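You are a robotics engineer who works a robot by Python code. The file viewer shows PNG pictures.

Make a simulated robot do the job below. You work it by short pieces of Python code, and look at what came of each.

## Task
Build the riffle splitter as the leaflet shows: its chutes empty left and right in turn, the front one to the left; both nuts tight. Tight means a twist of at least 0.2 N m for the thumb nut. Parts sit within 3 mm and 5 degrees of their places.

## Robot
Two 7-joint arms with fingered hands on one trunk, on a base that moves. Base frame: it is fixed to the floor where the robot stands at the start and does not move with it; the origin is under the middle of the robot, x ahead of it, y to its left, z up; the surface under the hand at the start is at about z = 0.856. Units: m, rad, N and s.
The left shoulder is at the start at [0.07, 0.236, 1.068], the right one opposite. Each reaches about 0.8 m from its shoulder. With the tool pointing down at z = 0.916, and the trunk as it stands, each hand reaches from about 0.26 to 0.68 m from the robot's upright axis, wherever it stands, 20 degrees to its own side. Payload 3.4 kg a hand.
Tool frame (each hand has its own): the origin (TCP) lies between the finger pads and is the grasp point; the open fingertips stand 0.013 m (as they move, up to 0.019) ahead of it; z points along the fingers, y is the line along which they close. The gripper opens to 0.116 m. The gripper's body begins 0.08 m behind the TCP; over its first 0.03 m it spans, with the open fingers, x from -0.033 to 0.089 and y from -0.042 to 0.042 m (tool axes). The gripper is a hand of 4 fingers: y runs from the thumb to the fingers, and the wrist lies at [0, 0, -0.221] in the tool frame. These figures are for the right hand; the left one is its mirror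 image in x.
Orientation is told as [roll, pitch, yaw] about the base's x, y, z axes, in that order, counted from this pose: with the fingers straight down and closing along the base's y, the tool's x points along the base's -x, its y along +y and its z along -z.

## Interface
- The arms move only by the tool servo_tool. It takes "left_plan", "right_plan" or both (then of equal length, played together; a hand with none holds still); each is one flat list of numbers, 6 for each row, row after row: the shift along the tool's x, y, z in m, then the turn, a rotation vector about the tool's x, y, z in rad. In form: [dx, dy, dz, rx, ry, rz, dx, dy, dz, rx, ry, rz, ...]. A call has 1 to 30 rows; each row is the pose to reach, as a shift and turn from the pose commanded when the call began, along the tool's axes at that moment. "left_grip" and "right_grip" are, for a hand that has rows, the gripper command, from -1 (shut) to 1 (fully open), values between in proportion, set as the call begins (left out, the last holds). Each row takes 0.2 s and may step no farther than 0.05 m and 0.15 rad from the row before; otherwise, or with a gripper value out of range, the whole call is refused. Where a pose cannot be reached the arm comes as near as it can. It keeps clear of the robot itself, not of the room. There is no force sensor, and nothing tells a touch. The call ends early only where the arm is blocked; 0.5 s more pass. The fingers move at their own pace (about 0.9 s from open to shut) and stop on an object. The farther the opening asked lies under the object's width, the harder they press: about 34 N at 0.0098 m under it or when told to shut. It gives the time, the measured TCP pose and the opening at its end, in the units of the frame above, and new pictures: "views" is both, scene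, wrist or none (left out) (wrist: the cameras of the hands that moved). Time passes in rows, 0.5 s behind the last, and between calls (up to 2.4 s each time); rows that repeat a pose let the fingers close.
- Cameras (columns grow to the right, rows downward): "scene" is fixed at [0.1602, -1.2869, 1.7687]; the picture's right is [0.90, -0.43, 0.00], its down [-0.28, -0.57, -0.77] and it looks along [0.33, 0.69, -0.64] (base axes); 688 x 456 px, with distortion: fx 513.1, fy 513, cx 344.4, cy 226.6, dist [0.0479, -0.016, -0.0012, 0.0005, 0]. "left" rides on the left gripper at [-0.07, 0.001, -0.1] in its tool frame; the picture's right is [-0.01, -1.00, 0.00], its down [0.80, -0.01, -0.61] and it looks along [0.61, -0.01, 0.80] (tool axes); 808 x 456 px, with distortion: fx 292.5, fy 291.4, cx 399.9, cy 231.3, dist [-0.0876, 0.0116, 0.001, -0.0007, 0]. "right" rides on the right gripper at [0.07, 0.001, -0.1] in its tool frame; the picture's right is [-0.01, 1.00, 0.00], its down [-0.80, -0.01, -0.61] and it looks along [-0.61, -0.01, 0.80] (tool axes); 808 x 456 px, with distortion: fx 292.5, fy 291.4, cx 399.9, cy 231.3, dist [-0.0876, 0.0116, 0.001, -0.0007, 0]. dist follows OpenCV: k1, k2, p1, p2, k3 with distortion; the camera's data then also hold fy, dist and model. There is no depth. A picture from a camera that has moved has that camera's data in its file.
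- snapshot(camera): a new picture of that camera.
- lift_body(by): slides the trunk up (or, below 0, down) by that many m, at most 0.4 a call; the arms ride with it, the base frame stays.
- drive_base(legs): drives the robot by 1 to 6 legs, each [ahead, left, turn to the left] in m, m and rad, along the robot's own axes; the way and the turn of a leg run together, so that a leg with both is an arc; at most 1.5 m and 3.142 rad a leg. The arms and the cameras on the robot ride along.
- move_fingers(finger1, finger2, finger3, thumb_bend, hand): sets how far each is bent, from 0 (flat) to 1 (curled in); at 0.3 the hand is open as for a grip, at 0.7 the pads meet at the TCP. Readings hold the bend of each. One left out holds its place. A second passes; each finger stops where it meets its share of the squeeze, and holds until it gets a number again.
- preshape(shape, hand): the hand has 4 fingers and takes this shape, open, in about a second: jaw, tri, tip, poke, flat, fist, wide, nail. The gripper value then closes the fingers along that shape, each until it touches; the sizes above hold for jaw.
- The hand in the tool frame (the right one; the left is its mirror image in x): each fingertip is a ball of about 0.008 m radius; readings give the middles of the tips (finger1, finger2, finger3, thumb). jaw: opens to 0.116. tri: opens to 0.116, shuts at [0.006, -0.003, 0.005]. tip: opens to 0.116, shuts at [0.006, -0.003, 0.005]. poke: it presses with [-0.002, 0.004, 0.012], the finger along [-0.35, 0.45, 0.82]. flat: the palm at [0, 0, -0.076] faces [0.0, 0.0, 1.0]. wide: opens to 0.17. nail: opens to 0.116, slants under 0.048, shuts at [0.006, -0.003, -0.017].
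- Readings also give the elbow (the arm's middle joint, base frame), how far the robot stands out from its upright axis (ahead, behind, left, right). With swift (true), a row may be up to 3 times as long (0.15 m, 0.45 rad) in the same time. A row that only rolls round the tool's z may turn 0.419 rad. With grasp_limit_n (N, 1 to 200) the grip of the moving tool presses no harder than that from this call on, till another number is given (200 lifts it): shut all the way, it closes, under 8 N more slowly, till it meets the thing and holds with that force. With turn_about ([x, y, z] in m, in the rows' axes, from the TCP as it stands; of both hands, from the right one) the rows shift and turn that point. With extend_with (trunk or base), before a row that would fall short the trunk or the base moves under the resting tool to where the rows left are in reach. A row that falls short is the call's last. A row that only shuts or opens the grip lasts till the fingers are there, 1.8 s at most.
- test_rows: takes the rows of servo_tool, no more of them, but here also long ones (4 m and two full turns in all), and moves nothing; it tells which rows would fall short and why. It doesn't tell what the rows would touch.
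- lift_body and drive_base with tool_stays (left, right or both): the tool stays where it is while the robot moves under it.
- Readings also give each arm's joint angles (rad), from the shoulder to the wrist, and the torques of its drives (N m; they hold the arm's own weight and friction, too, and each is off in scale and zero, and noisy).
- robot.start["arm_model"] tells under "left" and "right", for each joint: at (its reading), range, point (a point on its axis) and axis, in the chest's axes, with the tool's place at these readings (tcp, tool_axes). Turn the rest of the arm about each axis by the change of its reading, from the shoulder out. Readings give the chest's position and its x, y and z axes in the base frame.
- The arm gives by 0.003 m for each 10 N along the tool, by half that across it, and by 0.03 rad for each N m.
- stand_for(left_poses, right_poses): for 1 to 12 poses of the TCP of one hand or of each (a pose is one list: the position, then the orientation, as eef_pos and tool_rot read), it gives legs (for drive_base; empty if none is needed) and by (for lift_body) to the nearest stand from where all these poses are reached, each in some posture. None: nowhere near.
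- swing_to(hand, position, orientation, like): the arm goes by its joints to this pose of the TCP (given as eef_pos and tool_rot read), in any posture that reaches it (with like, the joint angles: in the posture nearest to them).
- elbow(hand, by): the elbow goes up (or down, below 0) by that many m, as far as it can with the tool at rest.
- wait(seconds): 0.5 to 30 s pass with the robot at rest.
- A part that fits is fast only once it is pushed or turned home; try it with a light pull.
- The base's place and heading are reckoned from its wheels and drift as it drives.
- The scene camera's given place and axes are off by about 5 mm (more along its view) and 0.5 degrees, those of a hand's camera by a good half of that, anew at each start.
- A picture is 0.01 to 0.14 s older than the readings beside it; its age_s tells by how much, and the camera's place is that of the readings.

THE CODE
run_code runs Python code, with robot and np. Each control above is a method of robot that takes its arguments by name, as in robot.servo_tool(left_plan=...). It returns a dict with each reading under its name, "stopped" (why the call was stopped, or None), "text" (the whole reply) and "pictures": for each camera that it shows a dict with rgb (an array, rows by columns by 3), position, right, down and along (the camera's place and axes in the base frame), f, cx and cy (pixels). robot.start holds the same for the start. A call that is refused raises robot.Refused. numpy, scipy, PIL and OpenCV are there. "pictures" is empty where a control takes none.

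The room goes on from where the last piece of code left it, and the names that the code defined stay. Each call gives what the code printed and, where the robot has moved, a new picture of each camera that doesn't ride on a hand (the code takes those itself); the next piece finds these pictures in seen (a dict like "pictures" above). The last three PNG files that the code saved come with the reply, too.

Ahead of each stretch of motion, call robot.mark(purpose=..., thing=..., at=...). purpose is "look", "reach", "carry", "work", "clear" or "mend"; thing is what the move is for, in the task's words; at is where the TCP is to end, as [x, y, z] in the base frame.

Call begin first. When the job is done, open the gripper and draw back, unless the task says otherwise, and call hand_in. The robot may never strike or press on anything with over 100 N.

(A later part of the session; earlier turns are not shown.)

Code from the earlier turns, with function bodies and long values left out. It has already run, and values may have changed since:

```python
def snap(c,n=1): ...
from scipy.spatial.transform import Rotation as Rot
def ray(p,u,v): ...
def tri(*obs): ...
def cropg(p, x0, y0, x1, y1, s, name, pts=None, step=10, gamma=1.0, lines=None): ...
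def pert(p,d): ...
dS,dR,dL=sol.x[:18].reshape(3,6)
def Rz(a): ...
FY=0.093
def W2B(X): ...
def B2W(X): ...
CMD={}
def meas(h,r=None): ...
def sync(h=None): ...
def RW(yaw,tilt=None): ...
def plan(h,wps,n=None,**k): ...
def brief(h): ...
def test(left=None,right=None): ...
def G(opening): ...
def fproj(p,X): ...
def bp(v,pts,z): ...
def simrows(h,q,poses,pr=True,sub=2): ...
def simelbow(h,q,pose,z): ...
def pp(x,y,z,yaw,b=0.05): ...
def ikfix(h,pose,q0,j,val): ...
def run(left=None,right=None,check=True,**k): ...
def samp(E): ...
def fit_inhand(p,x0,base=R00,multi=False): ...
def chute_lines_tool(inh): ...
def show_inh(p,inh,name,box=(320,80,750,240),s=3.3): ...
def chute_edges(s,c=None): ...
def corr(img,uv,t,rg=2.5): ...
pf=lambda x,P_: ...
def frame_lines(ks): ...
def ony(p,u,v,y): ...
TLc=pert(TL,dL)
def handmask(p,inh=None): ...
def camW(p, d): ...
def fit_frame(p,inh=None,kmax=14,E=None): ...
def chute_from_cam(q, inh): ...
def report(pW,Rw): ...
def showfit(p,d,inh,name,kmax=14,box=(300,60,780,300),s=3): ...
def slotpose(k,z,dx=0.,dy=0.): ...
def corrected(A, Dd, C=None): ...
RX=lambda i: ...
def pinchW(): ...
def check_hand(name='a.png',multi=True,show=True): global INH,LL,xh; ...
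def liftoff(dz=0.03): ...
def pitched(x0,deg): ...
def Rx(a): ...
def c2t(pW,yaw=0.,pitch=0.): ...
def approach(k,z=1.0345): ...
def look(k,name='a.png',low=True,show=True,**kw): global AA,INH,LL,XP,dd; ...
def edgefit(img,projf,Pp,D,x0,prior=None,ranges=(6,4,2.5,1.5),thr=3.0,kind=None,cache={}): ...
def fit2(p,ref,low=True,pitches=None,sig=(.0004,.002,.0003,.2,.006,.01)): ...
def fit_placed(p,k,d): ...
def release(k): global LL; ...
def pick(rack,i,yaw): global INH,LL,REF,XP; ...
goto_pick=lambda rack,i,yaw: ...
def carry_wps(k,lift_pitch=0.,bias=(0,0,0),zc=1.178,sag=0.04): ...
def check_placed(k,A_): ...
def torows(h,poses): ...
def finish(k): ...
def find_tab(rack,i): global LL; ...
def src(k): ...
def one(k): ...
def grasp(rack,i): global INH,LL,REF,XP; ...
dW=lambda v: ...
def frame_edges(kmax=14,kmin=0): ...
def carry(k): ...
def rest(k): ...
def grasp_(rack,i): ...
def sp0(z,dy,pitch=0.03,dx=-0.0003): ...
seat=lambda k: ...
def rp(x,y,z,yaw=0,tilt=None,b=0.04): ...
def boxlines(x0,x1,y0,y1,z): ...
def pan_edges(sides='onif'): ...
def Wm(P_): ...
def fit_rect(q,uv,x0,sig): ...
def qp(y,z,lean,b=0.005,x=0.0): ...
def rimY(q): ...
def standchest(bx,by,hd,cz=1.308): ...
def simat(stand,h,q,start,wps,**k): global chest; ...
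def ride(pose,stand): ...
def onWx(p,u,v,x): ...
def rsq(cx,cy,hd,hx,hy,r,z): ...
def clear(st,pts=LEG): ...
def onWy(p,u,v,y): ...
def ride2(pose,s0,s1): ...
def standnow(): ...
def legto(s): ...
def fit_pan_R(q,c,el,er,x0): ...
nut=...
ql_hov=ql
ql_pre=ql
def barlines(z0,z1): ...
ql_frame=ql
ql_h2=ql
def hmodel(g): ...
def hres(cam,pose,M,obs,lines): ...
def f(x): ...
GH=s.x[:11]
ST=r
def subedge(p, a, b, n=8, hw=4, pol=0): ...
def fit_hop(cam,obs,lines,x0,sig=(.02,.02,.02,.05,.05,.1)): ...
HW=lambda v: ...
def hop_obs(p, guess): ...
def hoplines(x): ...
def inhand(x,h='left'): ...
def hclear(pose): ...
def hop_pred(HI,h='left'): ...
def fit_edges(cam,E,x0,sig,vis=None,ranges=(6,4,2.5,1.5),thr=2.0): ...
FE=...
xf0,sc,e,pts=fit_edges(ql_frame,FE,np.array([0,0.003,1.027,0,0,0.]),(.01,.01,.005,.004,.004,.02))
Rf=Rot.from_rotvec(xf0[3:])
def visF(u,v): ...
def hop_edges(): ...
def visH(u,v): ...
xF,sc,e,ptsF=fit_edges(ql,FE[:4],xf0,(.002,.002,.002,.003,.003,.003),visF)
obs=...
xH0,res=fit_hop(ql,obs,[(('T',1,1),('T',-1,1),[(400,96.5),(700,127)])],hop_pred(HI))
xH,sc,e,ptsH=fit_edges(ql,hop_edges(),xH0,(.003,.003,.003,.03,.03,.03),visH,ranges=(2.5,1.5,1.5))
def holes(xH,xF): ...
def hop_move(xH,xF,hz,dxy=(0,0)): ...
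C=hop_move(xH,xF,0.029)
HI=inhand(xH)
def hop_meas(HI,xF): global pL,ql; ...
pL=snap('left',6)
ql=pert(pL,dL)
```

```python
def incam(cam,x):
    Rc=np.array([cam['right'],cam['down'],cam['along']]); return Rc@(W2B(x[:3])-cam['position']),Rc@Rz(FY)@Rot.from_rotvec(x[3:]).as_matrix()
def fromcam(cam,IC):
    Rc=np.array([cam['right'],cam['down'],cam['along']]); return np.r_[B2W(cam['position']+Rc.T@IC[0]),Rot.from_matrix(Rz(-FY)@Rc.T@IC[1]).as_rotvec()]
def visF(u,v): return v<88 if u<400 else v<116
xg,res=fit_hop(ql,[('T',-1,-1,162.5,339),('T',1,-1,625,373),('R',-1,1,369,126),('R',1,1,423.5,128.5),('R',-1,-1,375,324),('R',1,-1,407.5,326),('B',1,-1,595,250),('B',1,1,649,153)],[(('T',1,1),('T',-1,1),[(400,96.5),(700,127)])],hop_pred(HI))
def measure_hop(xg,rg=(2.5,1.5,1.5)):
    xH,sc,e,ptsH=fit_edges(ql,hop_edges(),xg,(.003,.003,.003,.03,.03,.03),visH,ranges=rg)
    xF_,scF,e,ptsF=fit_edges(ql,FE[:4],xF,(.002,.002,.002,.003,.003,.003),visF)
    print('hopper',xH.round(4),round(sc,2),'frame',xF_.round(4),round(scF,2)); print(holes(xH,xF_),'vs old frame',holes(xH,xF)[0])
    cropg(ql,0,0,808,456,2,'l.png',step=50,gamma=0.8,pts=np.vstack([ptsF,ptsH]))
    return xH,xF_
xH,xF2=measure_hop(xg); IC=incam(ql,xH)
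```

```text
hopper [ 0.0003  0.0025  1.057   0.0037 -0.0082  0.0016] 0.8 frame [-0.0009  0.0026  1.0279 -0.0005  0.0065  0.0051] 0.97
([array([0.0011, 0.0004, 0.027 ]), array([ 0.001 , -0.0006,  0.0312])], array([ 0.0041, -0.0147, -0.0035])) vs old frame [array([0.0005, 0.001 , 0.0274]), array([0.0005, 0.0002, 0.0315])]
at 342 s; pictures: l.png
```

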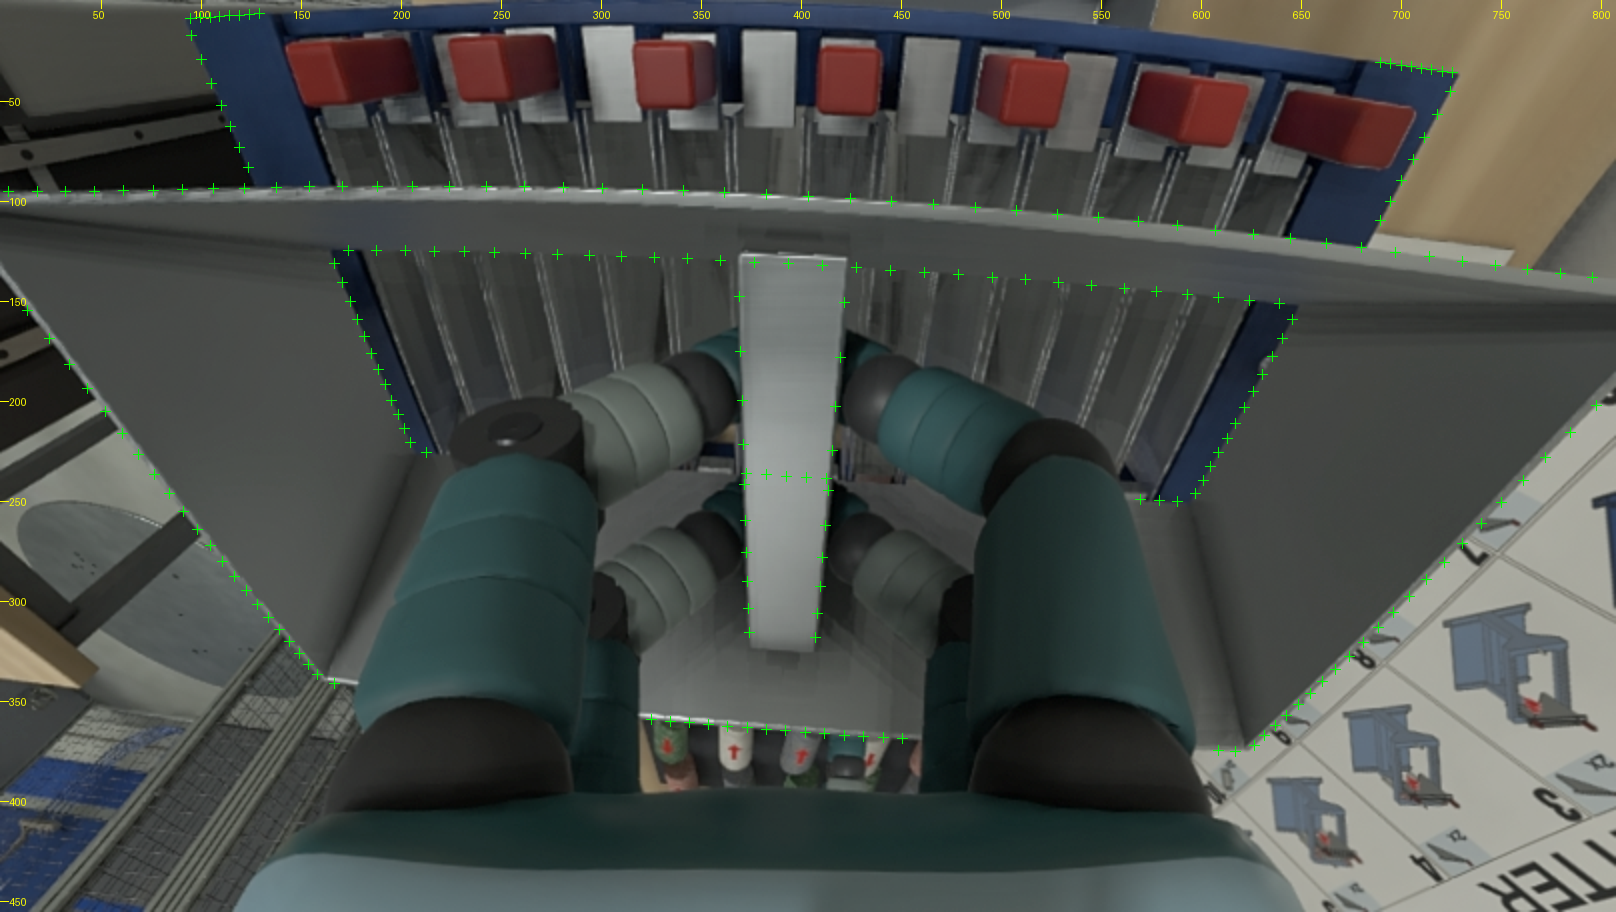

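```python
C1=hop_move(xH,xF2,0.0265); C2=hop_move(xH,xF2,0.015)
r=run(left=plan('left',[(C1[0],C1[1],0.001),(C2[0],C2[1],0.001)],n=5,v=0.004,v0=0.002,v1=0.004))
pL=snap('left',6); ql=pert(pL,dL)
xH,xF2=measure_hop(fromcam(ql,IC),(6,4,2.5,1.5,1.5)); print((incam(ql,xH)[0]-IC[0])*1000)
pR=snap('right',4); q=pert(pR,dR)
cropg(q,200,230,608,400,4,'r.png',step=50,gamma=0.8)
```

```text
t=343.4 left W [-0.0009  0.0054  1.0677] [0.061 0.014 1.607] err [ 1.2 -0.   0.8] open 0.005 q [1.827, 0.546, -1.874, 2.11, -1.407, 1.295, 1.644] stopped None
hopper [-0.0005  0.0027  1.0435 -0.003   0.0062  0.0089] 0.78 frame [ 0.0001  0.0024  1.0282 -0.0005  0.0061  0.006 ] 0.95
([array([-0.0007, -0.0002,  0.0153]), array([-0.0007,  0.0007,  0.0153])], array([-0.0025,  0.    ,  0.0029])) vs old frame [array([-0.0003,  0.0002,  0.0159]), array([-0.0003,  0.0015,  0.0159])]
[-0.3023 -0.0436 -0.0832]
at 343 s; pictures: scene, l.png, r.png
```

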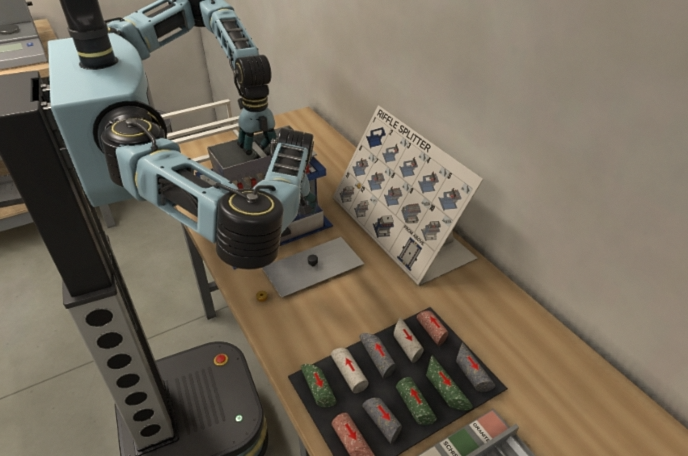

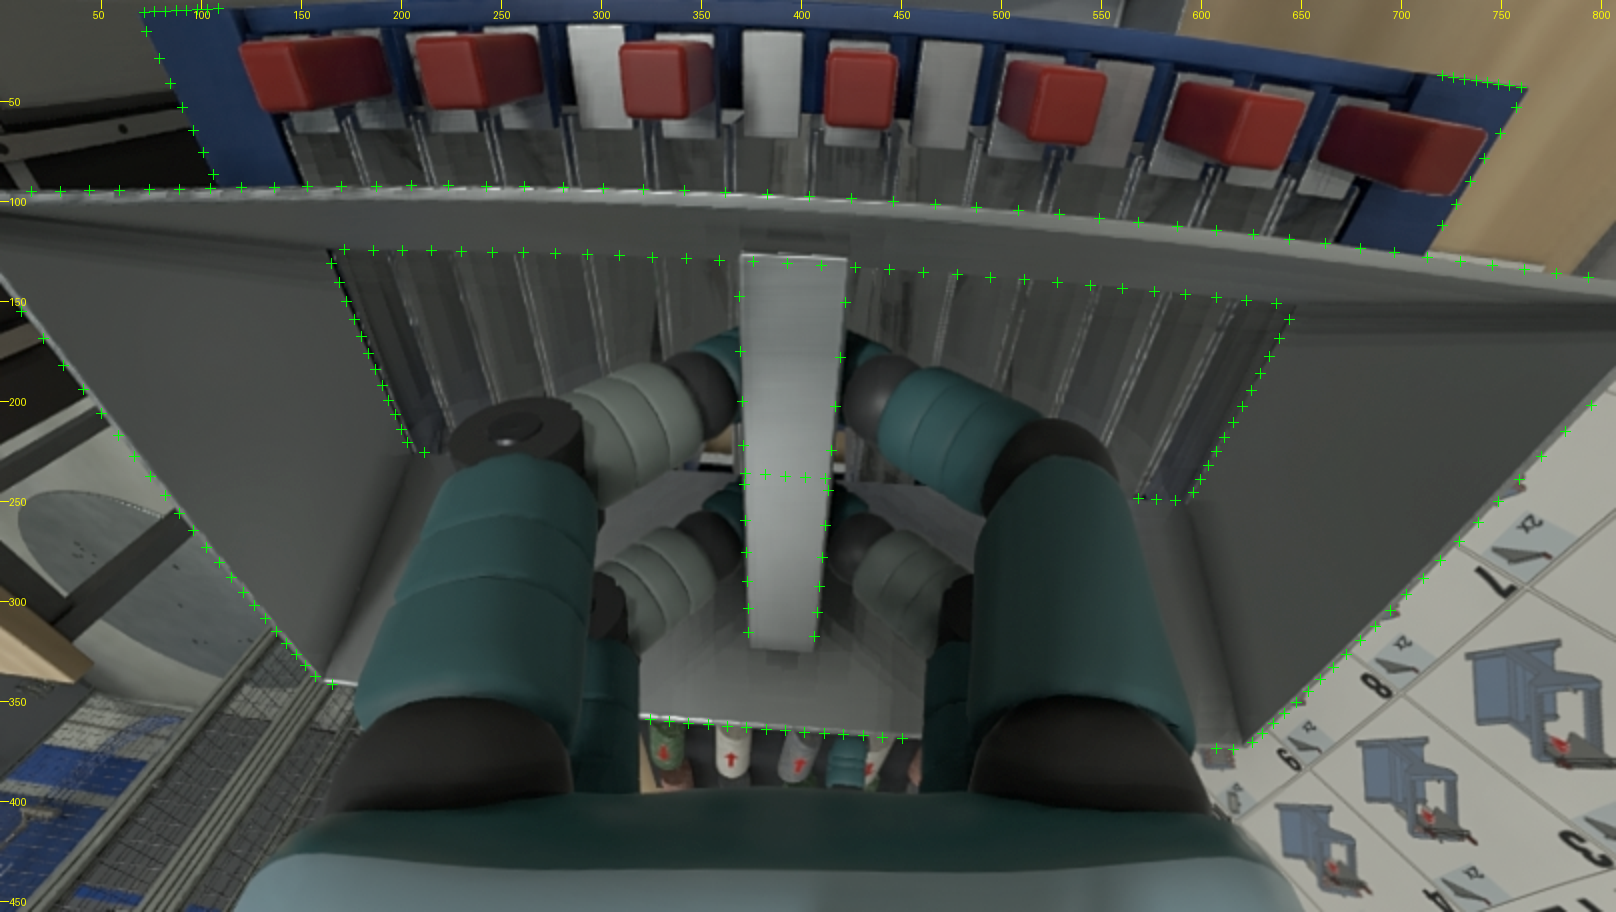

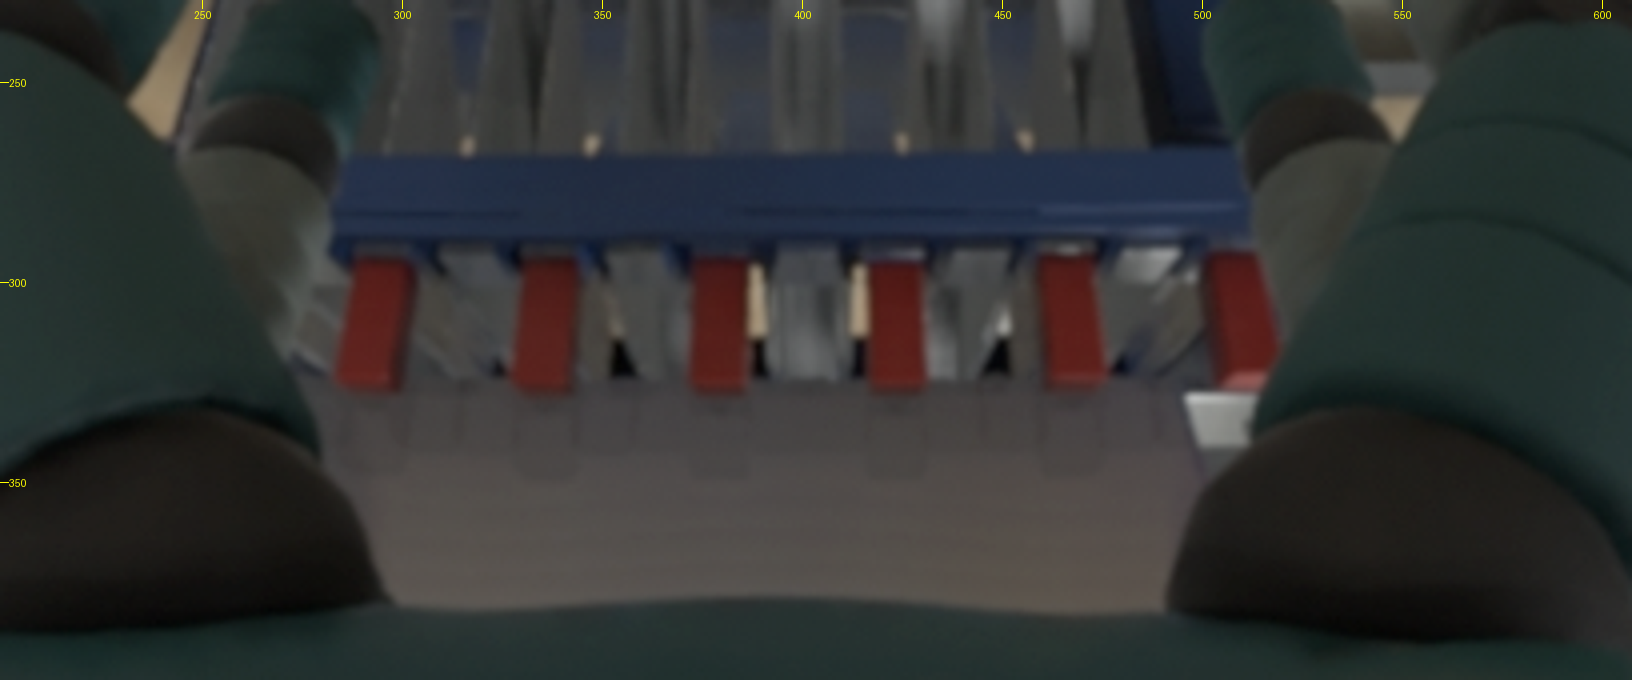

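```python
C2=hop_move(xH,xF2,-0.003)
r=run(left=plan('left',[(C2[0],C2[1],0.001)],n=4,v=0.005,v0=0.004,v1=0.003))
pL=snap('left',6); ql=pert(pL,dL)
xH,xF2=measure_hop(fromcam(ql,IC),(8,6,4,2.5,1.5,1.5)); print((incam(ql,xH)[0]-IC[0])*1000)
```

```text
t=345.0 left W [-0.0001  0.0043  1.0491] [0.064 0.015 1.607] err [ 1.4 -0.8  0.5] open 0.005 q [1.792, 0.536, -1.902, 2.094, -1.449, 1.269, 1.644] stopped None
hopper [-0.0003  0.0034  1.0287 -0.0025  0.0045  0.0034] 0.68 frame [ 0.0013  0.0035  1.0284 -0.0006  0.0056  0.0044] 0.81
([array([-0.0017,  0.    ,  0.0001]), array([-0.0017, -0.0003,  0.0004])], array([-0.0019, -0.0011, -0.001 ])) vs old frame [array([0.    , 0.0016, 0.0009]), array([0.    , 0.0014, 0.0014])]
[-1.2746  2.147  -2.7634]
at 345 s; pictures: scene, l.png
```

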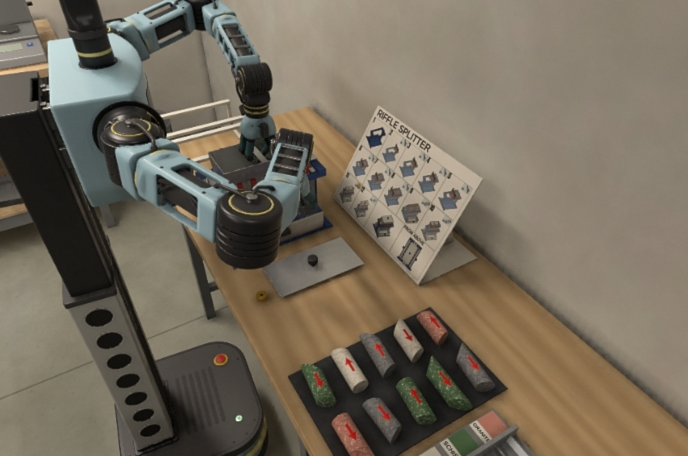

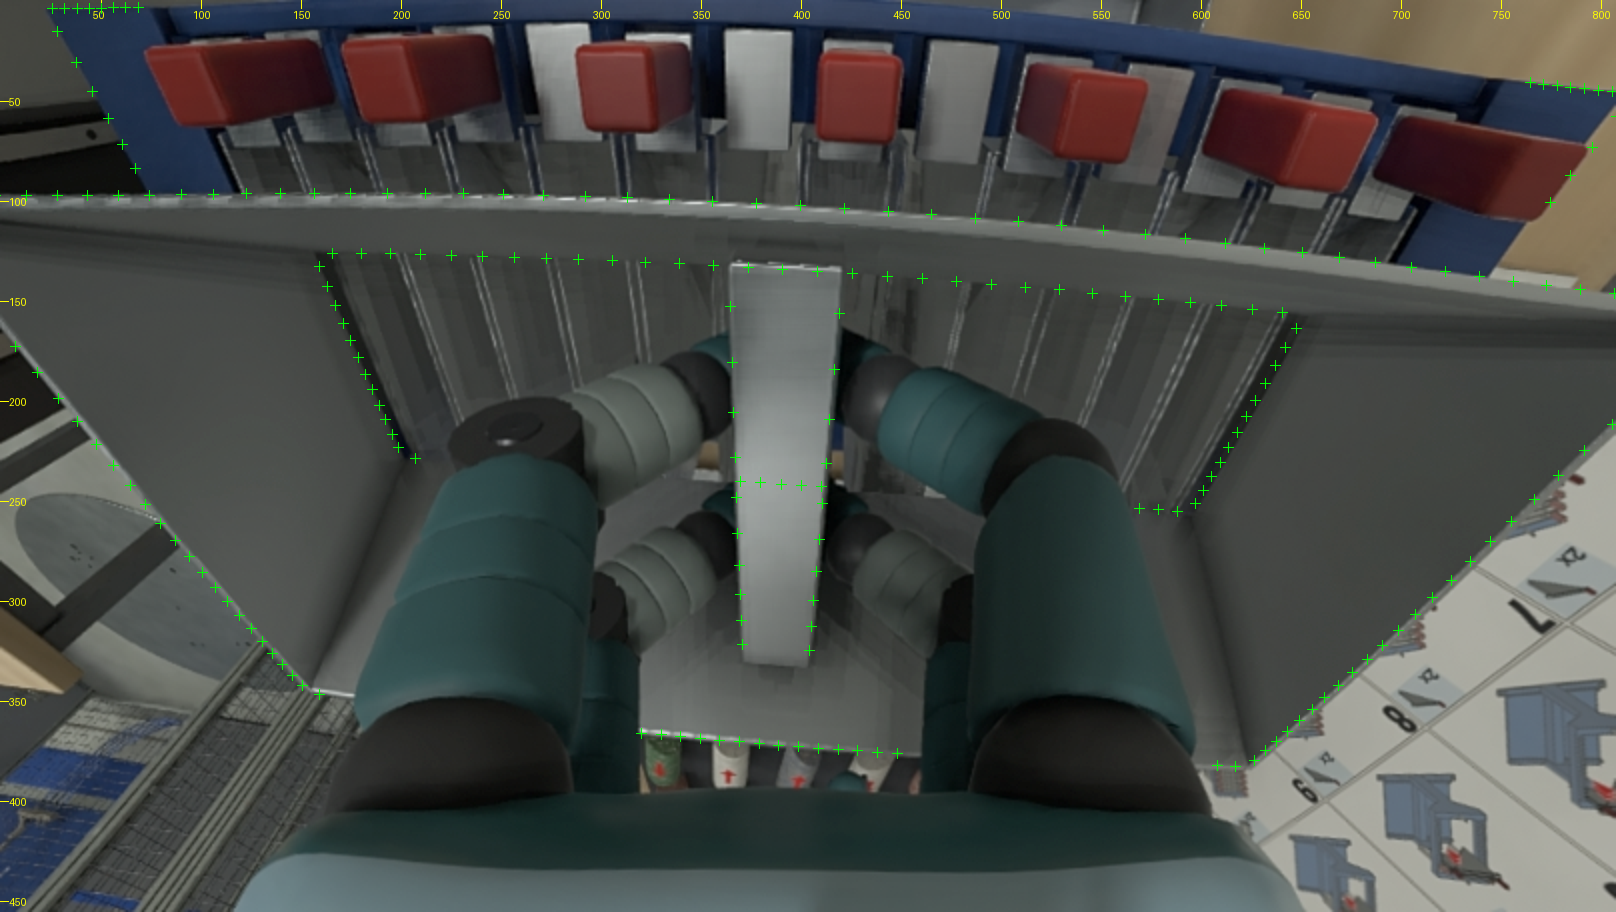

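```python
def tpt(u,v,xt,cam=TLc):
    d=ray(cam,u,v); o=cam['position']; return o+d*(xt-o[0])/d[0]
print(TLc['position'],TLc['along'])
for nm,uv,xt in[('tip L',(328,178),-0.019),('tip R',(459,179),-0.019),('ball L',(297,199),-0.019),('ball R',(489,200),-0.019),('knuckle cap L',(209,222),-0.032),('knuckle disc Lout',(173,234),-0.031),('knuckle disc Lin',(246,222),-0.031),('knuckle R outer',(598,245),-0.019),('knuckle R centre',(561,252),-0.019),('base joint L',(224,400),-0.019)]:
    print(nm,tpt(*uv,xt).round(4))
# nut disc thickness from the close view
top=bp(ql_pre,[(71,224.7)],0.872)[0]; print(top)
for th in(0.008,0.010,0.012):
    a=np.linspace(0,2*np.pi,25); C=np.c_[top[0]+0.013*np.cos(a),top[1]+0.013*np.sin(a),np.full(25,0.872-th)]
    uv=fproj(ql_pre,Wm(C)); print(th,uv[:,0].max().round(1),uv[:,1].min().round(1))
C[:,2]=0.872; uv=fproj(ql_pre,Wm(C)); print(uv.min(0),uv.max(0))
```

```text
[-0.071  -0.0017 -0.1021] [ 0.6079 -0.0097  0.794 ]
tip L [-0.019   0.0251 -0.0006]
tip R [-0.019  -0.0255 -0.0004]
ball L [-0.019   0.0328 -0.0163]
ball R [-0.019  -0.0335 -0.0158]
knuckle cap L [-0.032   0.0425 -0.0481]
knuckle disc Lout [-0.031   0.05   -0.0515]
knuckle disc Lin [-0.031   0.0343 -0.0467]
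knuckle R outer [-0.019  -0.0602 -0.0399]
knuckle R centre [-0.019  -0.0473 -0.043 ]
base joint L [-0.019   0.0277 -0.0822]
[0.2439 0.4035 0.872 ]
0.008 102.1 199.9
0.01 104.4 198.2
0.012 106.7 196.5
[ 48.8258 207.0589] [ 92.3775 241.0045]
at 345 s; pictures: none, as the robot has not moved
```

```python
robot.mark(purpose='clear',thing='hopper',at=list(map(float,W2B([0,0.004,1.11]))))
r=run(left=[CMD['left']],left_grip=G(0.038))
wL=[rp(0.001,0.005,1.115,np.pi/2,b=0.012),rp(0.12,0.20,1.13,0.8,b=0.08),rp(0.255,0.402,1.04,0.0)]
pl=plan('left',wL,v0=0.01); print(len(pl)); simrows('left',ST['left_joint angles'],pl); test(left=pl)
print([B2W(p_[0]).round(3).tolist() for p_ in pl[:5]])
pL=snap('left',2); ql=pert(pL,dL)
cropg(ql,0,0,808,456,1.5,'l.png',step=50,gamma=0.8)
```

```text
t=346.0 left W [0.0001 0.0043 1.0494] [0.064 0.014 1.607] err [ 1.6 -0.8  0.8] open 0.0377 q [1.792, 0.536, -1.902, 2.096, -1.447, 1.269, 1.644] stopped None
14
[ 1.62  0.9  -1.87  0.86 -1.37  1.39 -1.53] maxerr 0.0 0.0 elbow [0.26 0.43 0.  ]
every row is in reach
left fingertips at the last pose, as now bent (base frame): [[0.672, 0.278, 1.036], [0.635, 0.274, 1.036], [0.64, 0.221, 1.035], [0.677, 0.224, 1.035]]
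[[-0.001, 0.005, 1.068], [0.001, 0.005, 1.107], [0.021, 0.038, 1.118], [0.042, 0.073, 1.12], [0.064, 0.108, 1.123]]
at 346 s; pictures: scene, l.png
```

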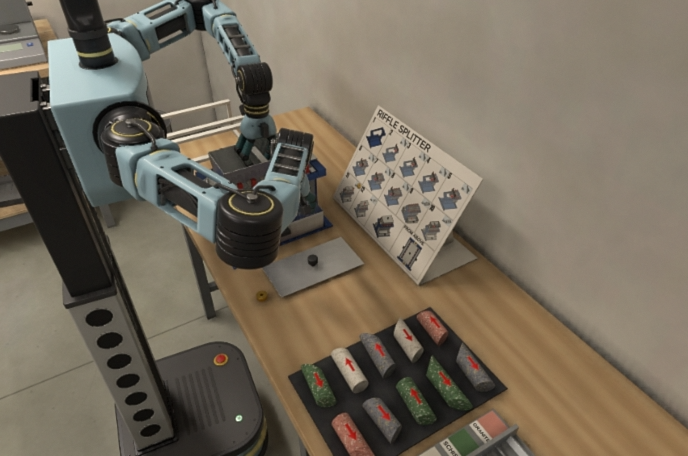

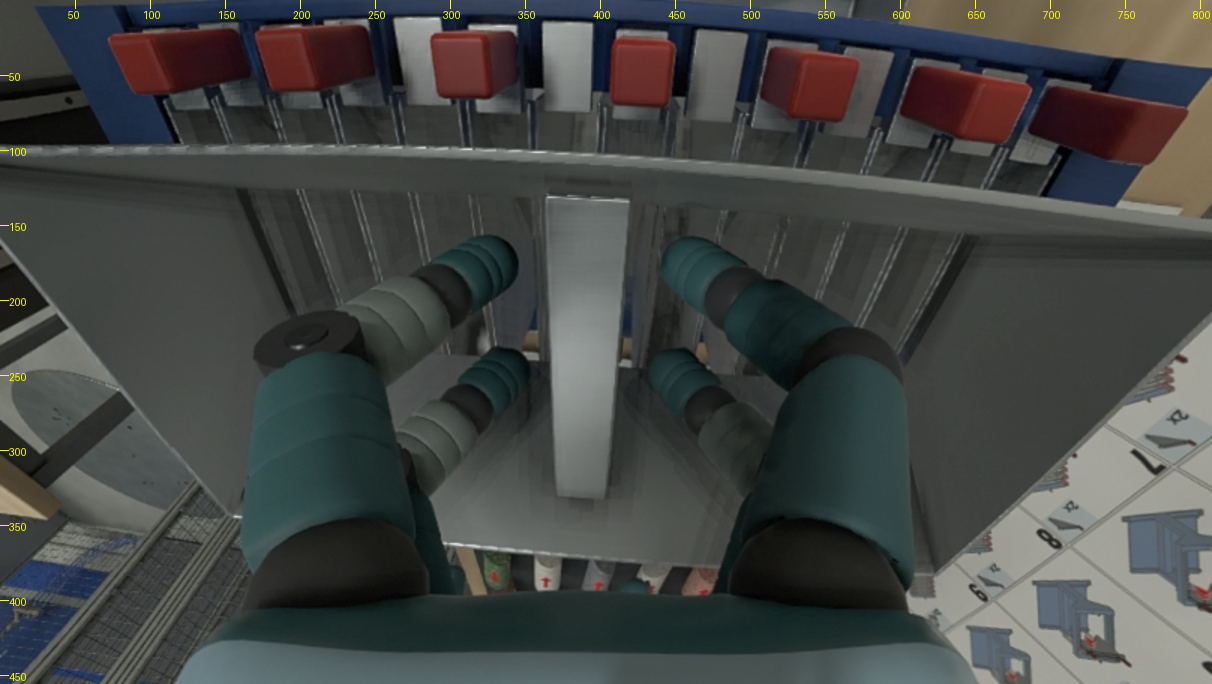

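```python
N=bp(ql_hov,nut,0.872)[:,:2]; a=np.arctan2(*(N-N.mean(0)).T[::-1]); ph=np.angle(np.exp(12j*a).mean())/12; print('vertex phase',ph,abs(np.exp(12j*a).mean()))
# flats' normals at ph+pi/12; closing direction = yaw+pi/2 -> yaw = ph+pi/12 mod pi/6
yawN=(ph+np.pi/12+np.pi/12)%(np.pi/6)-np.pi/12; print('yaw',yawN)
robot.mark(purpose='reach',thing='thumb nut',at=list(map(float,W2B([0.263,0.4035,0.872]))))
wL=[rp(0.001,0.005,1.115,np.pi/2,b=0.012),rp(0.12,0.20,1.13,0.8,b=0.08),rp(0.258,0.402,1.04,yawN)]
r=run(left=plan('left',wL,v0=0.01))
r=robot.lift_body(by=-0.11); ST=r; print(r['stopped'],r['chest position'])
for h in CMD: CMD[h]=(CMD[h][0]+[0,0,-0.11],CMD[h][1])
brief('left'); brief('right'); sync()
pL=snap('left',5); ql=pert(pL,dL); ql_n1=ql
cropg(ql,0,0,808,456,2,'l.png',step=50,gamma=0.8)
```

```text
vertex phase 0.02228221950879465 0.9246550441199789
yaw -0.2395171682903547
t=349.7 left W [0.2588 0.4012 1.0396] [-0.003 -0.001 -0.243] err [ 0.8 -0.8 -0.4] open 0.0379 q [1.607, 0.899, -1.841, 0.862, -1.391, 1.4, -1.765] stopped None
None [0.0928, -0.221, 1.1979]
t=351.4 left W [0.2586 0.4012 0.9311] [-0.001  0.001 -0.245] err [ 0.6 -0.8  1.1] open 0.0379 q [1.63, 0.894, -1.878, 0.86, -1.372, 1.396, -1.766] stopped None
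t=351.4 right W [-0.025  -0.2003  0.9305] [-0.001 -0.35   1.571] err [ 5.  -0.3  0.5] open 0.1005 q [1.497, 1.218, -1.712, 2.32, -1.536, 1.141, 0.955] stopped None
at 351 s; pictures: scene, l.png
```

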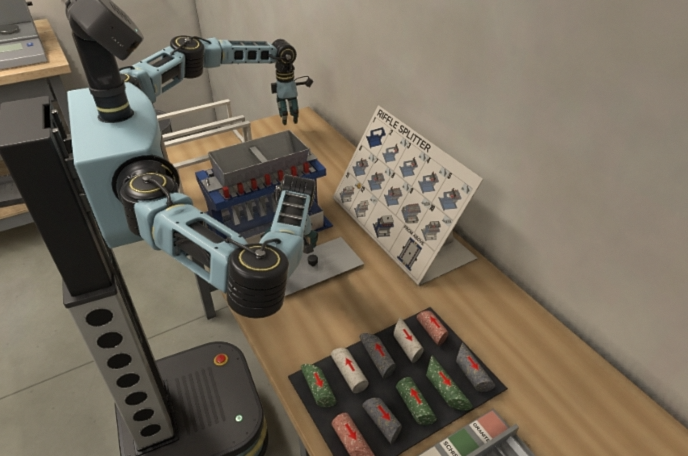

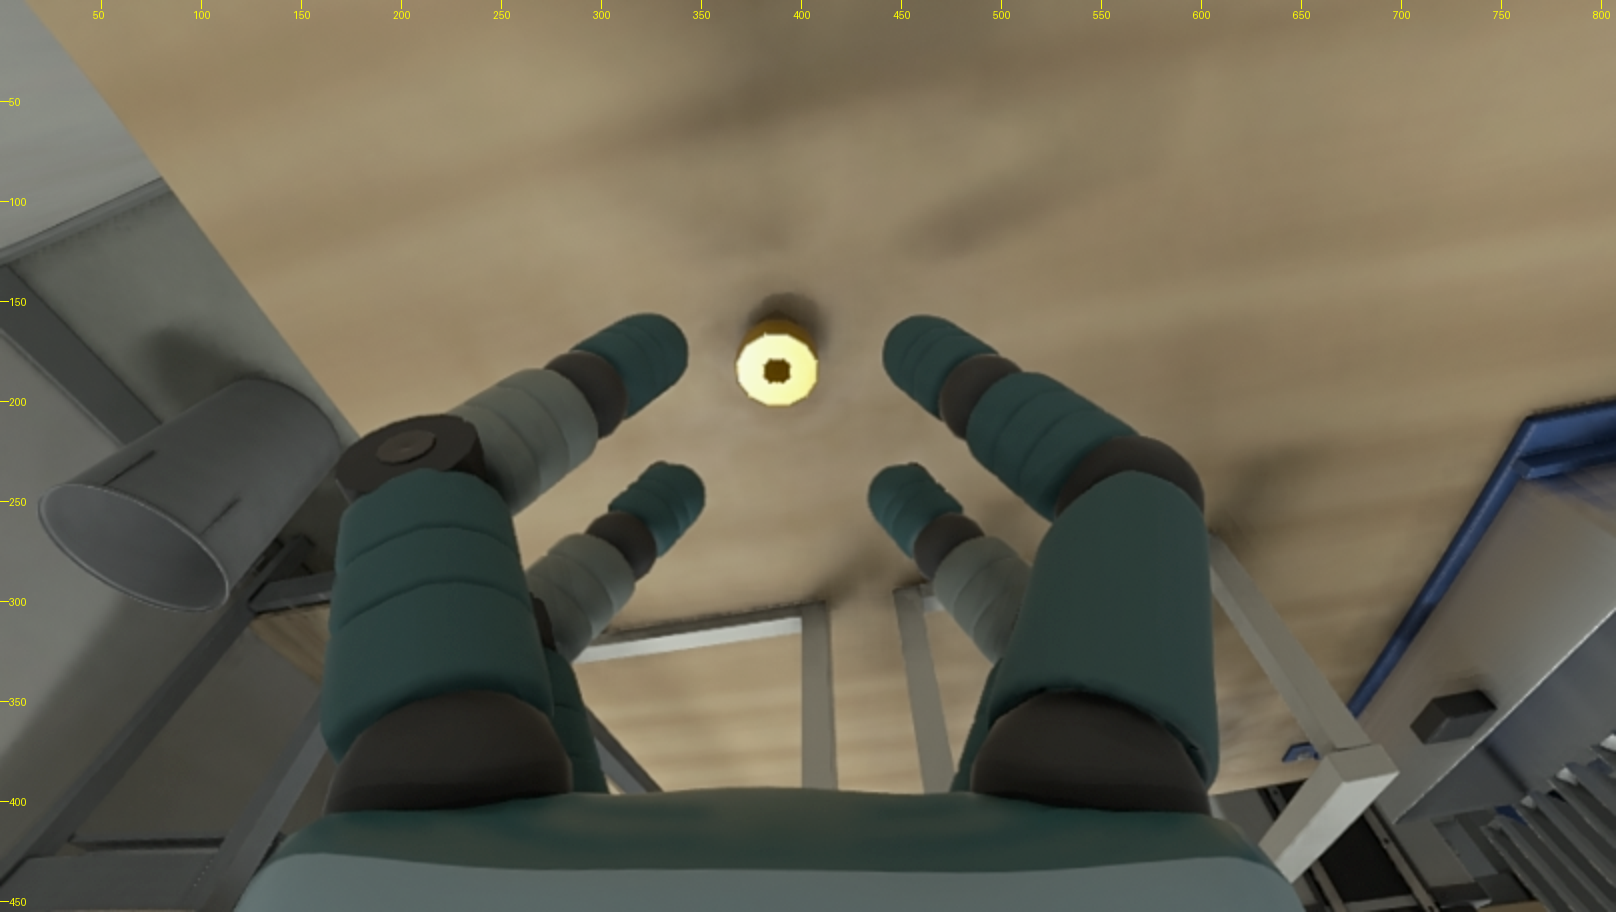

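```python
cropg(ql,355,145,425,215,14,'l.png',step=5)
from scipy import ndimage
a=ql['avg']; m=(a[...,0]>215)&(a[...,1]>205); m[:160]=0; m[210:]=0; m[:,:360]=0; m[:,420:]=0
mf=ndimage.binary_fill_holes(m); v,u=np.nonzero(mf); print(u.mean(),v.mean(),mf.sum()); 
X=tri((ql_hov,145.5,163.3),(ql_pre,71,224.7),(ql_h2,193,37.3),(ql,u.mean(),v.mean()+0.3)); print(B2W(X[0]),X[1])
X=tri((ql_pre,71,224.7),(ql,u.mean(),v.mean()+0.3)); print(B2W(X[0]),X[1])
for z in(0.870,0.872,0.874):
    P=bp(ql,list(zip(u,v)),z); print(z,P.mean(0).round(4),(P.max(0)-P.min(0)).round(4))
```

```text
388.07977207977206 184.52516619183285 1053
[0.2421 0.4074 0.8691] [array([-0.1,  1.5]), array([ 0.8, -0.1]), array([ 0.1, -0.8]), array([-0.5, -0.6])]
[0.2421 0.4071 0.8698] [array([0.1, 0.4]), array([-0.1, -0.4])]
0.87 [0.2421 0.407  0.87  ] [0.0244 0.0244 0.    ]
0.872 [0.2431 0.4067 0.872 ] [0.0241 0.0241 0.    ]
0.874 [0.2442 0.4063 0.874 ] [0.0238 0.0238 0.    ]
at 351 s; pictures: l.png
```

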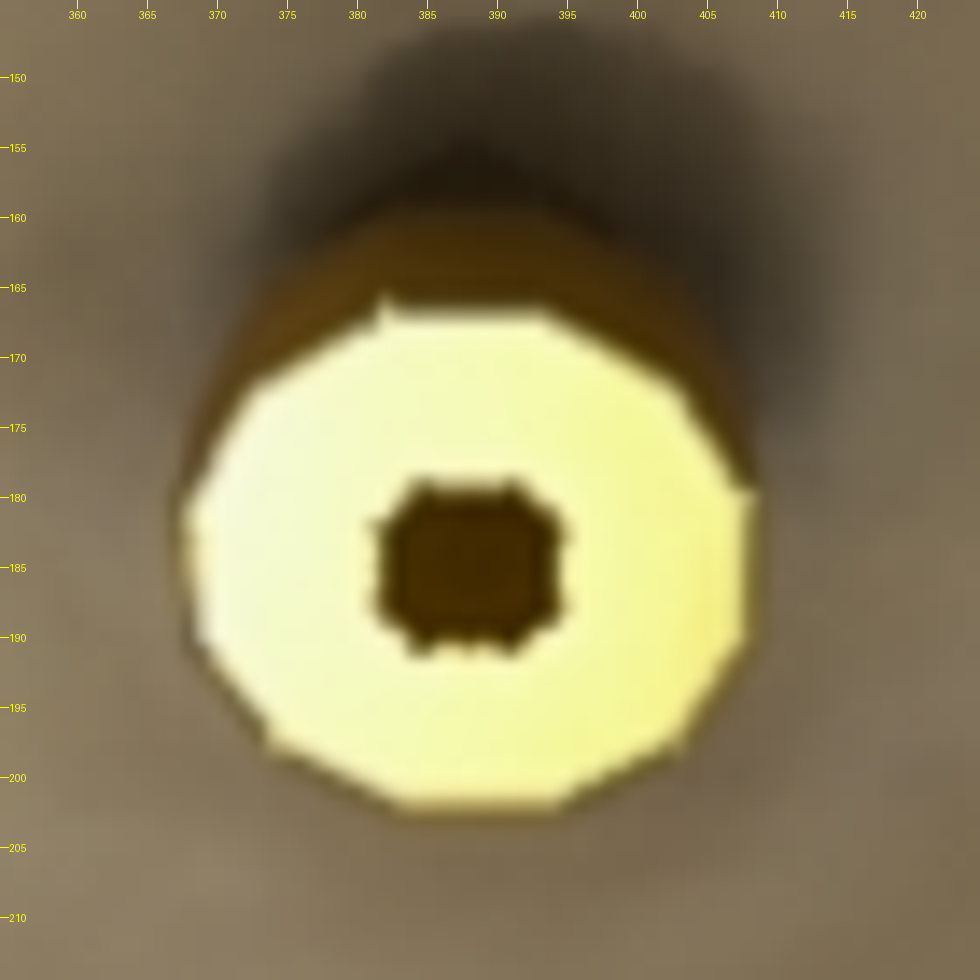

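```python
FARL=np.array([0.019,0,0.0048])
Rn=RW(yawN+0.003); Pn=W2B([0.2421-0.0015,0.407+0.0008,0.8662])-Rn@FARL
pl=plan('left',[(Pn+[0,0,0.02],Rn,0.01),(Pn,Rn,0.01)],v=0.022,v0=0.012,v1=0.005); simrows('left',ST['left_joint angles'],pl)
r=run(left=pl)
pL=snap('left',5); ql=pert(pL,dL); ql_n2=ql
cropg(ql,300,140,490,300,7,'l.png',step=10,gamma=0.8)
print(ST['left_fingertips'])
```

```text
[ 1.49  0.83 -1.87  0.73 -1.33  1.28 -1.82] maxerr 0.0 0.0 elbow [ 0.27  0.42 -0.03]
t=353.5 left W [0.261  0.4014 0.8709] [-0.001  0.    -0.237] err [ 1.9 -1.9 -0.1] open 0.0379 q [1.487, 0.834, -1.864, 0.757, -1.347, 1.286, -1.801] stopped None
[[-0.0192, 0.027, 0.0053], [0.0187, 0.0266, 0.0043], [0.0191, -0.0269, 0.0047], [-0.019, -0.0274, 0.0053]]
at 353 s; pictures: scene, l.png
```

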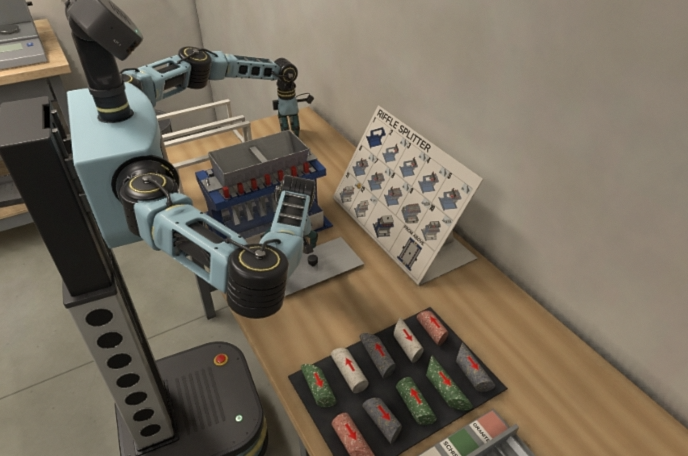

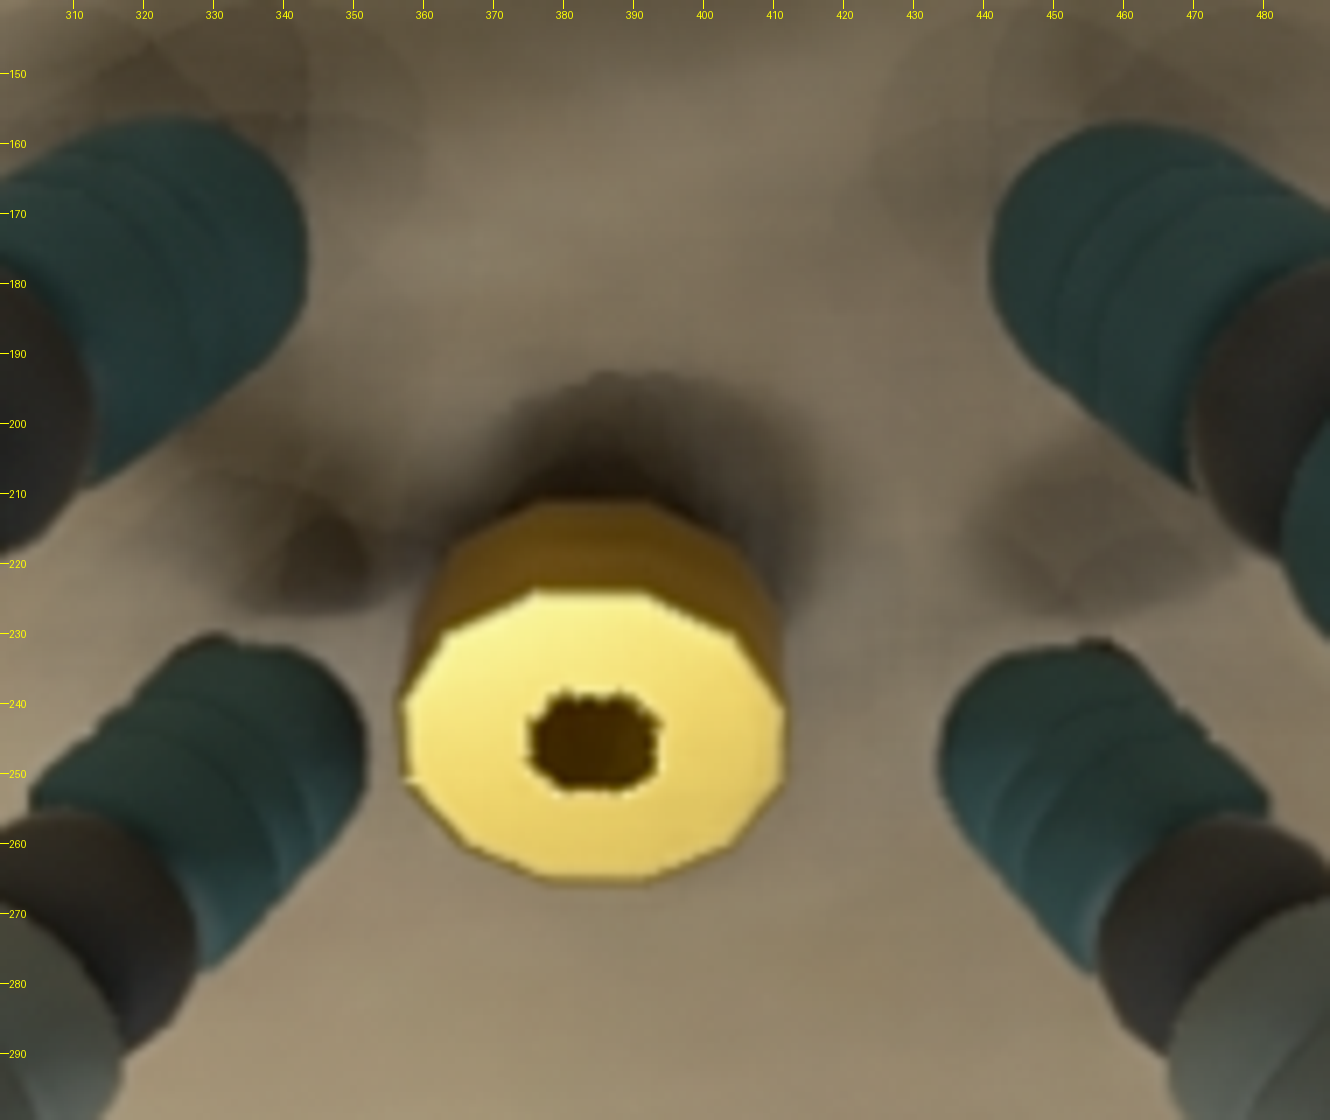

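```python
def nut_poly(R=0.013,n=12,ph=np.pi/12):
    a=ph+np.arange(n+1)*2*np.pi/n; V=np.c_[R*np.cos(a),R*np.sin(a),np.zeros(n+1)]
    return [(V[i],V[i+1],3) for i in range(n)]
def fit_nut(cam,x0,sig=(.005,.005,.005,.004,.004,.3),R=0.013,vis=None,ranges=(5,3,2,1.5)):
    return fit_edges(cam,nut_poly(R),x0,sig,vis,ranges=ranges)
for cam in (ql_n1,ql_n2):
  for R_ in(0.013,):
    c=bp(cam,[(388,184.8)] if cam is ql_n1 else [(384.3,245.3)],0.869)[0]
    x,sc,e,pts=fit_nut(cam,np.r_[c,0,0,yawN],R=R_); print(R_,x.round(4),round(sc,2))
X=tri((ql_n1,388.1,184.8),(ql_n2,384.3,245.3)); print(B2W(X[0]),X[1])
X=tri((ql_pre,71,224.7),(ql_n2,384.3,245.3)); print(B2W(X[0]),X[1])
def cam2tool(cam,T=TLc):
    Rc=np.array([cam['right'],cam['down'],cam['along']]); Rt=np.array([T['right'],T['down'],T['along']])
    R=Rc.T@Rt; return cam['position']-R@T['position'],R
Pt,Rt=cam2tool(ql_n2); print('tool from cam',B2W(Pt),B2W(meas('left')[0]))
print('nut top in tool',Rt.T@(W2B(x[:3])-Pt))
print('tips px',fproj(TLc,np.array([[0.019,0.027,0.005],[0.019,-0.027,0.005],[0.019,0.019,0.005],[0.019,-0.019,0.005]])))
```

```text
0.013 [ 0.2408  0.4074  0.8679 -0.      0.0003 -0.2398] 0.98
0.013 [ 0.2436  0.4086  0.8674 -0.0004 -0.0009 -0.2388] 0.98
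[0.2364 0.4098 0.8586] [array([-1.4, -0.1]), array([1.9, 0.1])]
[0.2426 0.4087 0.8679] [array([ 0.2, -1.9]), array([0.2, 2.6])]
tool from cam [0.2606 0.4    0.871 ] [0.261  0.4014 0.8709]
nut top in tool [0.0185 0.0043 0.0035]
tips px [[337.0354 244.026 ]
 [449.6969 244.8868]
 [353.6939 244.1694]
 [433.1045 244.7761]]
at 353 s; pictures: none, as the robot has not moved
```

```python
C=(CMD['left'][0]+CMD['left'][1]@np.array([0.0,0.0043,0.0036]),CMD['left'][1])
r=run(left=[C])
pL=snap('left',4); ql=pert(pL,dL)
x,sc,e,pts=fit_nut(ql,x); Pt,Rt=cam2tool(ql); nt=Rt.T@(W2B(x[:3])-Pt); print('nut top in tool',nt.round(4),round(sc,2))
if abs(nt[1])<0.002 and abs(nt[0]-0.019)<0.0025 and -0.002<nt[2]<0.0012:
    r=run(left=[CMD['left']],left_grip=-1); print(ST['left_fingertips'])
    pL=snap('left',4); ql=pert(pL,dL)
cropg(ql,300,140,490,300,7,'l.png',step=10,gamma=0.8)
```

```text
t=354.2 left W [0.2614 0.4071 0.8652] [-0.003  0.001 -0.237] err [ 1.3 -0.4 -2.2] open 0.0379 q [1.468, 0.817, -1.857, 0.709, -1.335, 1.283, -1.833] stopped None
nut top in tool [ 0.0178 -0.001  -0.0015] 0.97
t=357.2 left W [0.2615 0.4071 0.8653] [-0.001  0.    -0.237] err [ 1.4 -0.4 -2.1] open 0.0 q [1.47, 0.817, -1.857, 0.709, -1.337, 1.283, -1.833] stopped None
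[[-0.0188, 0.0053, 0.0052], [0.0194, 0.0085, 0.0032], [0.0187, -0.013, 0.0042], [-0.019, -0.0046, 0.0056]]
at 357 s; pictures: scene, l.png
```

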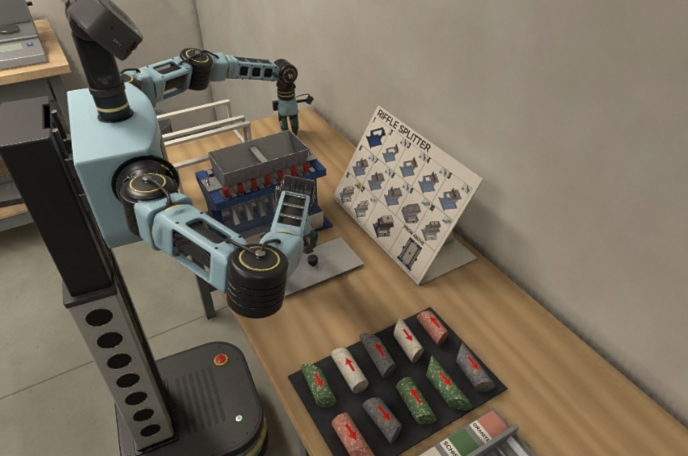

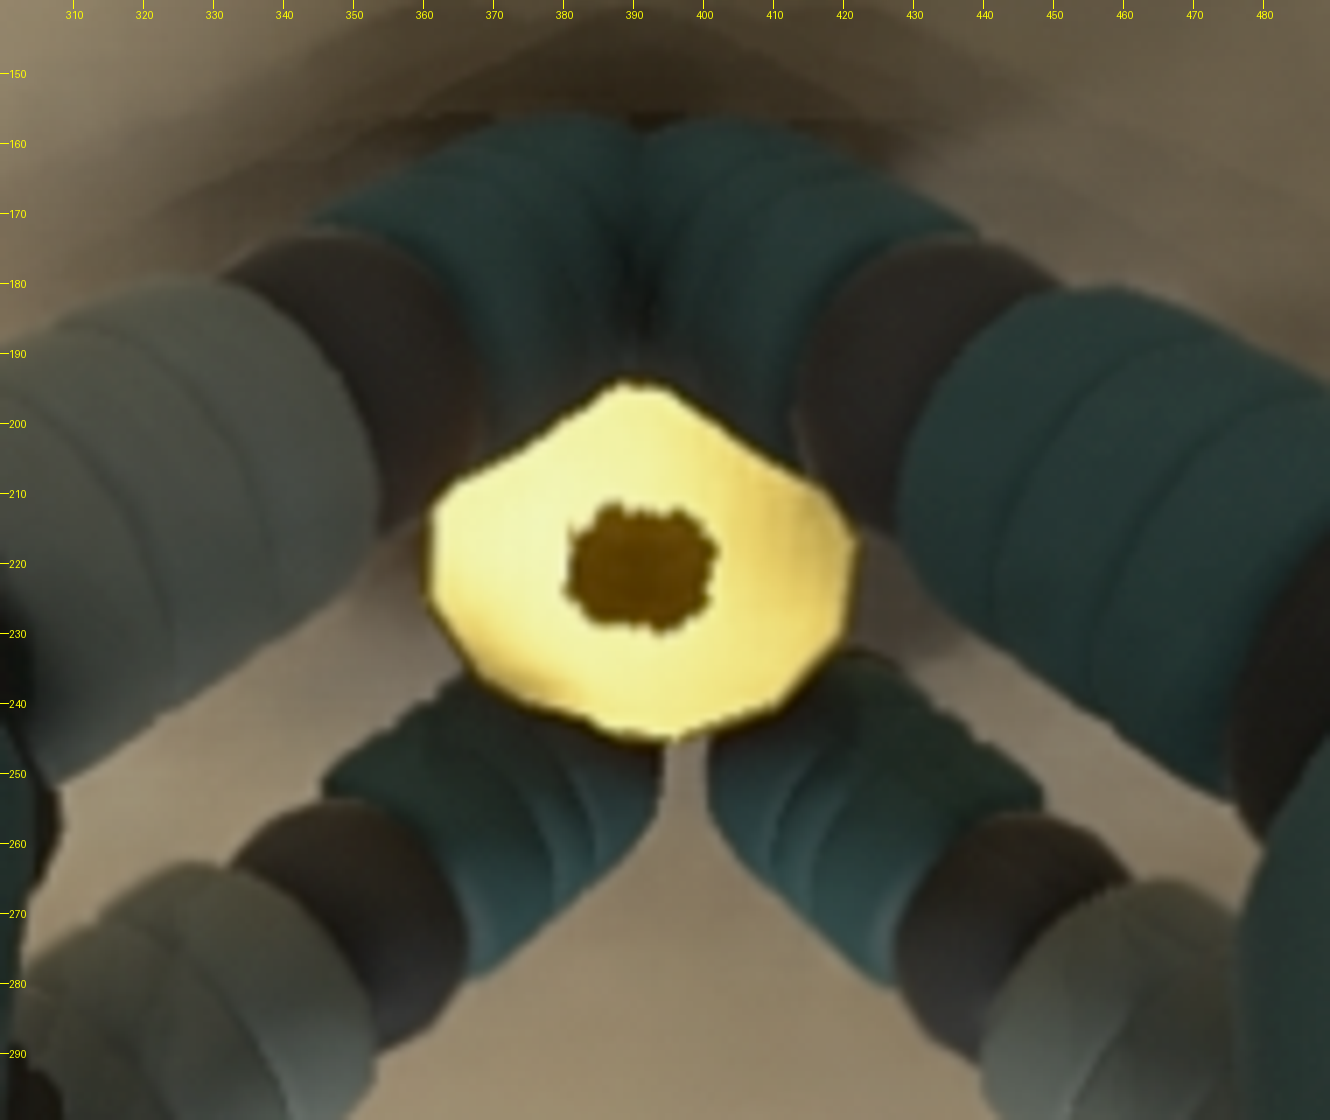

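```python
pL=snap('left',6); ql=pert(pL,dL)
cropg(ql,330,160,460,290,9,'l.png',step=10,gamma=0.8)
Pt,Rt=cam2tool(ql)
c=bp(ql,[(391,220.5)],0.8675)[0]
for ph in(-0.1,0.1,0.25):
    x2,sc,e,pts=fit_nut(ql,np.r_[c,0,0,yawN+ph],sig=(.005,.005,.005,.2,.2,.3),vis=lambda u,v:v>208,ranges=(3,2,1.5)); print(x2.round(4),round(sc,2),(Rt.T@(W2B(x2[:3])-Pt)).round(4))
print(robot.snapshot(camera='left')['text'])
```

```text
[ 0.2603  0.4072  0.8674 -0.0348  0.0191 -0.32  ] 0.95 [ 0.0008  0.0009 -0.0014]
[ 0.2607  0.4071  0.8679 -0.0291  0.0256 -0.3036] 0.93 [ 0.0004  0.0008 -0.0019]
[ 0.2605  0.4072  0.8678 -0.0368  0.0307  0.2177] 0.95 [ 0.0006  0.0009 -0.0017]
taken
at 357 s; pictures: l.png
```

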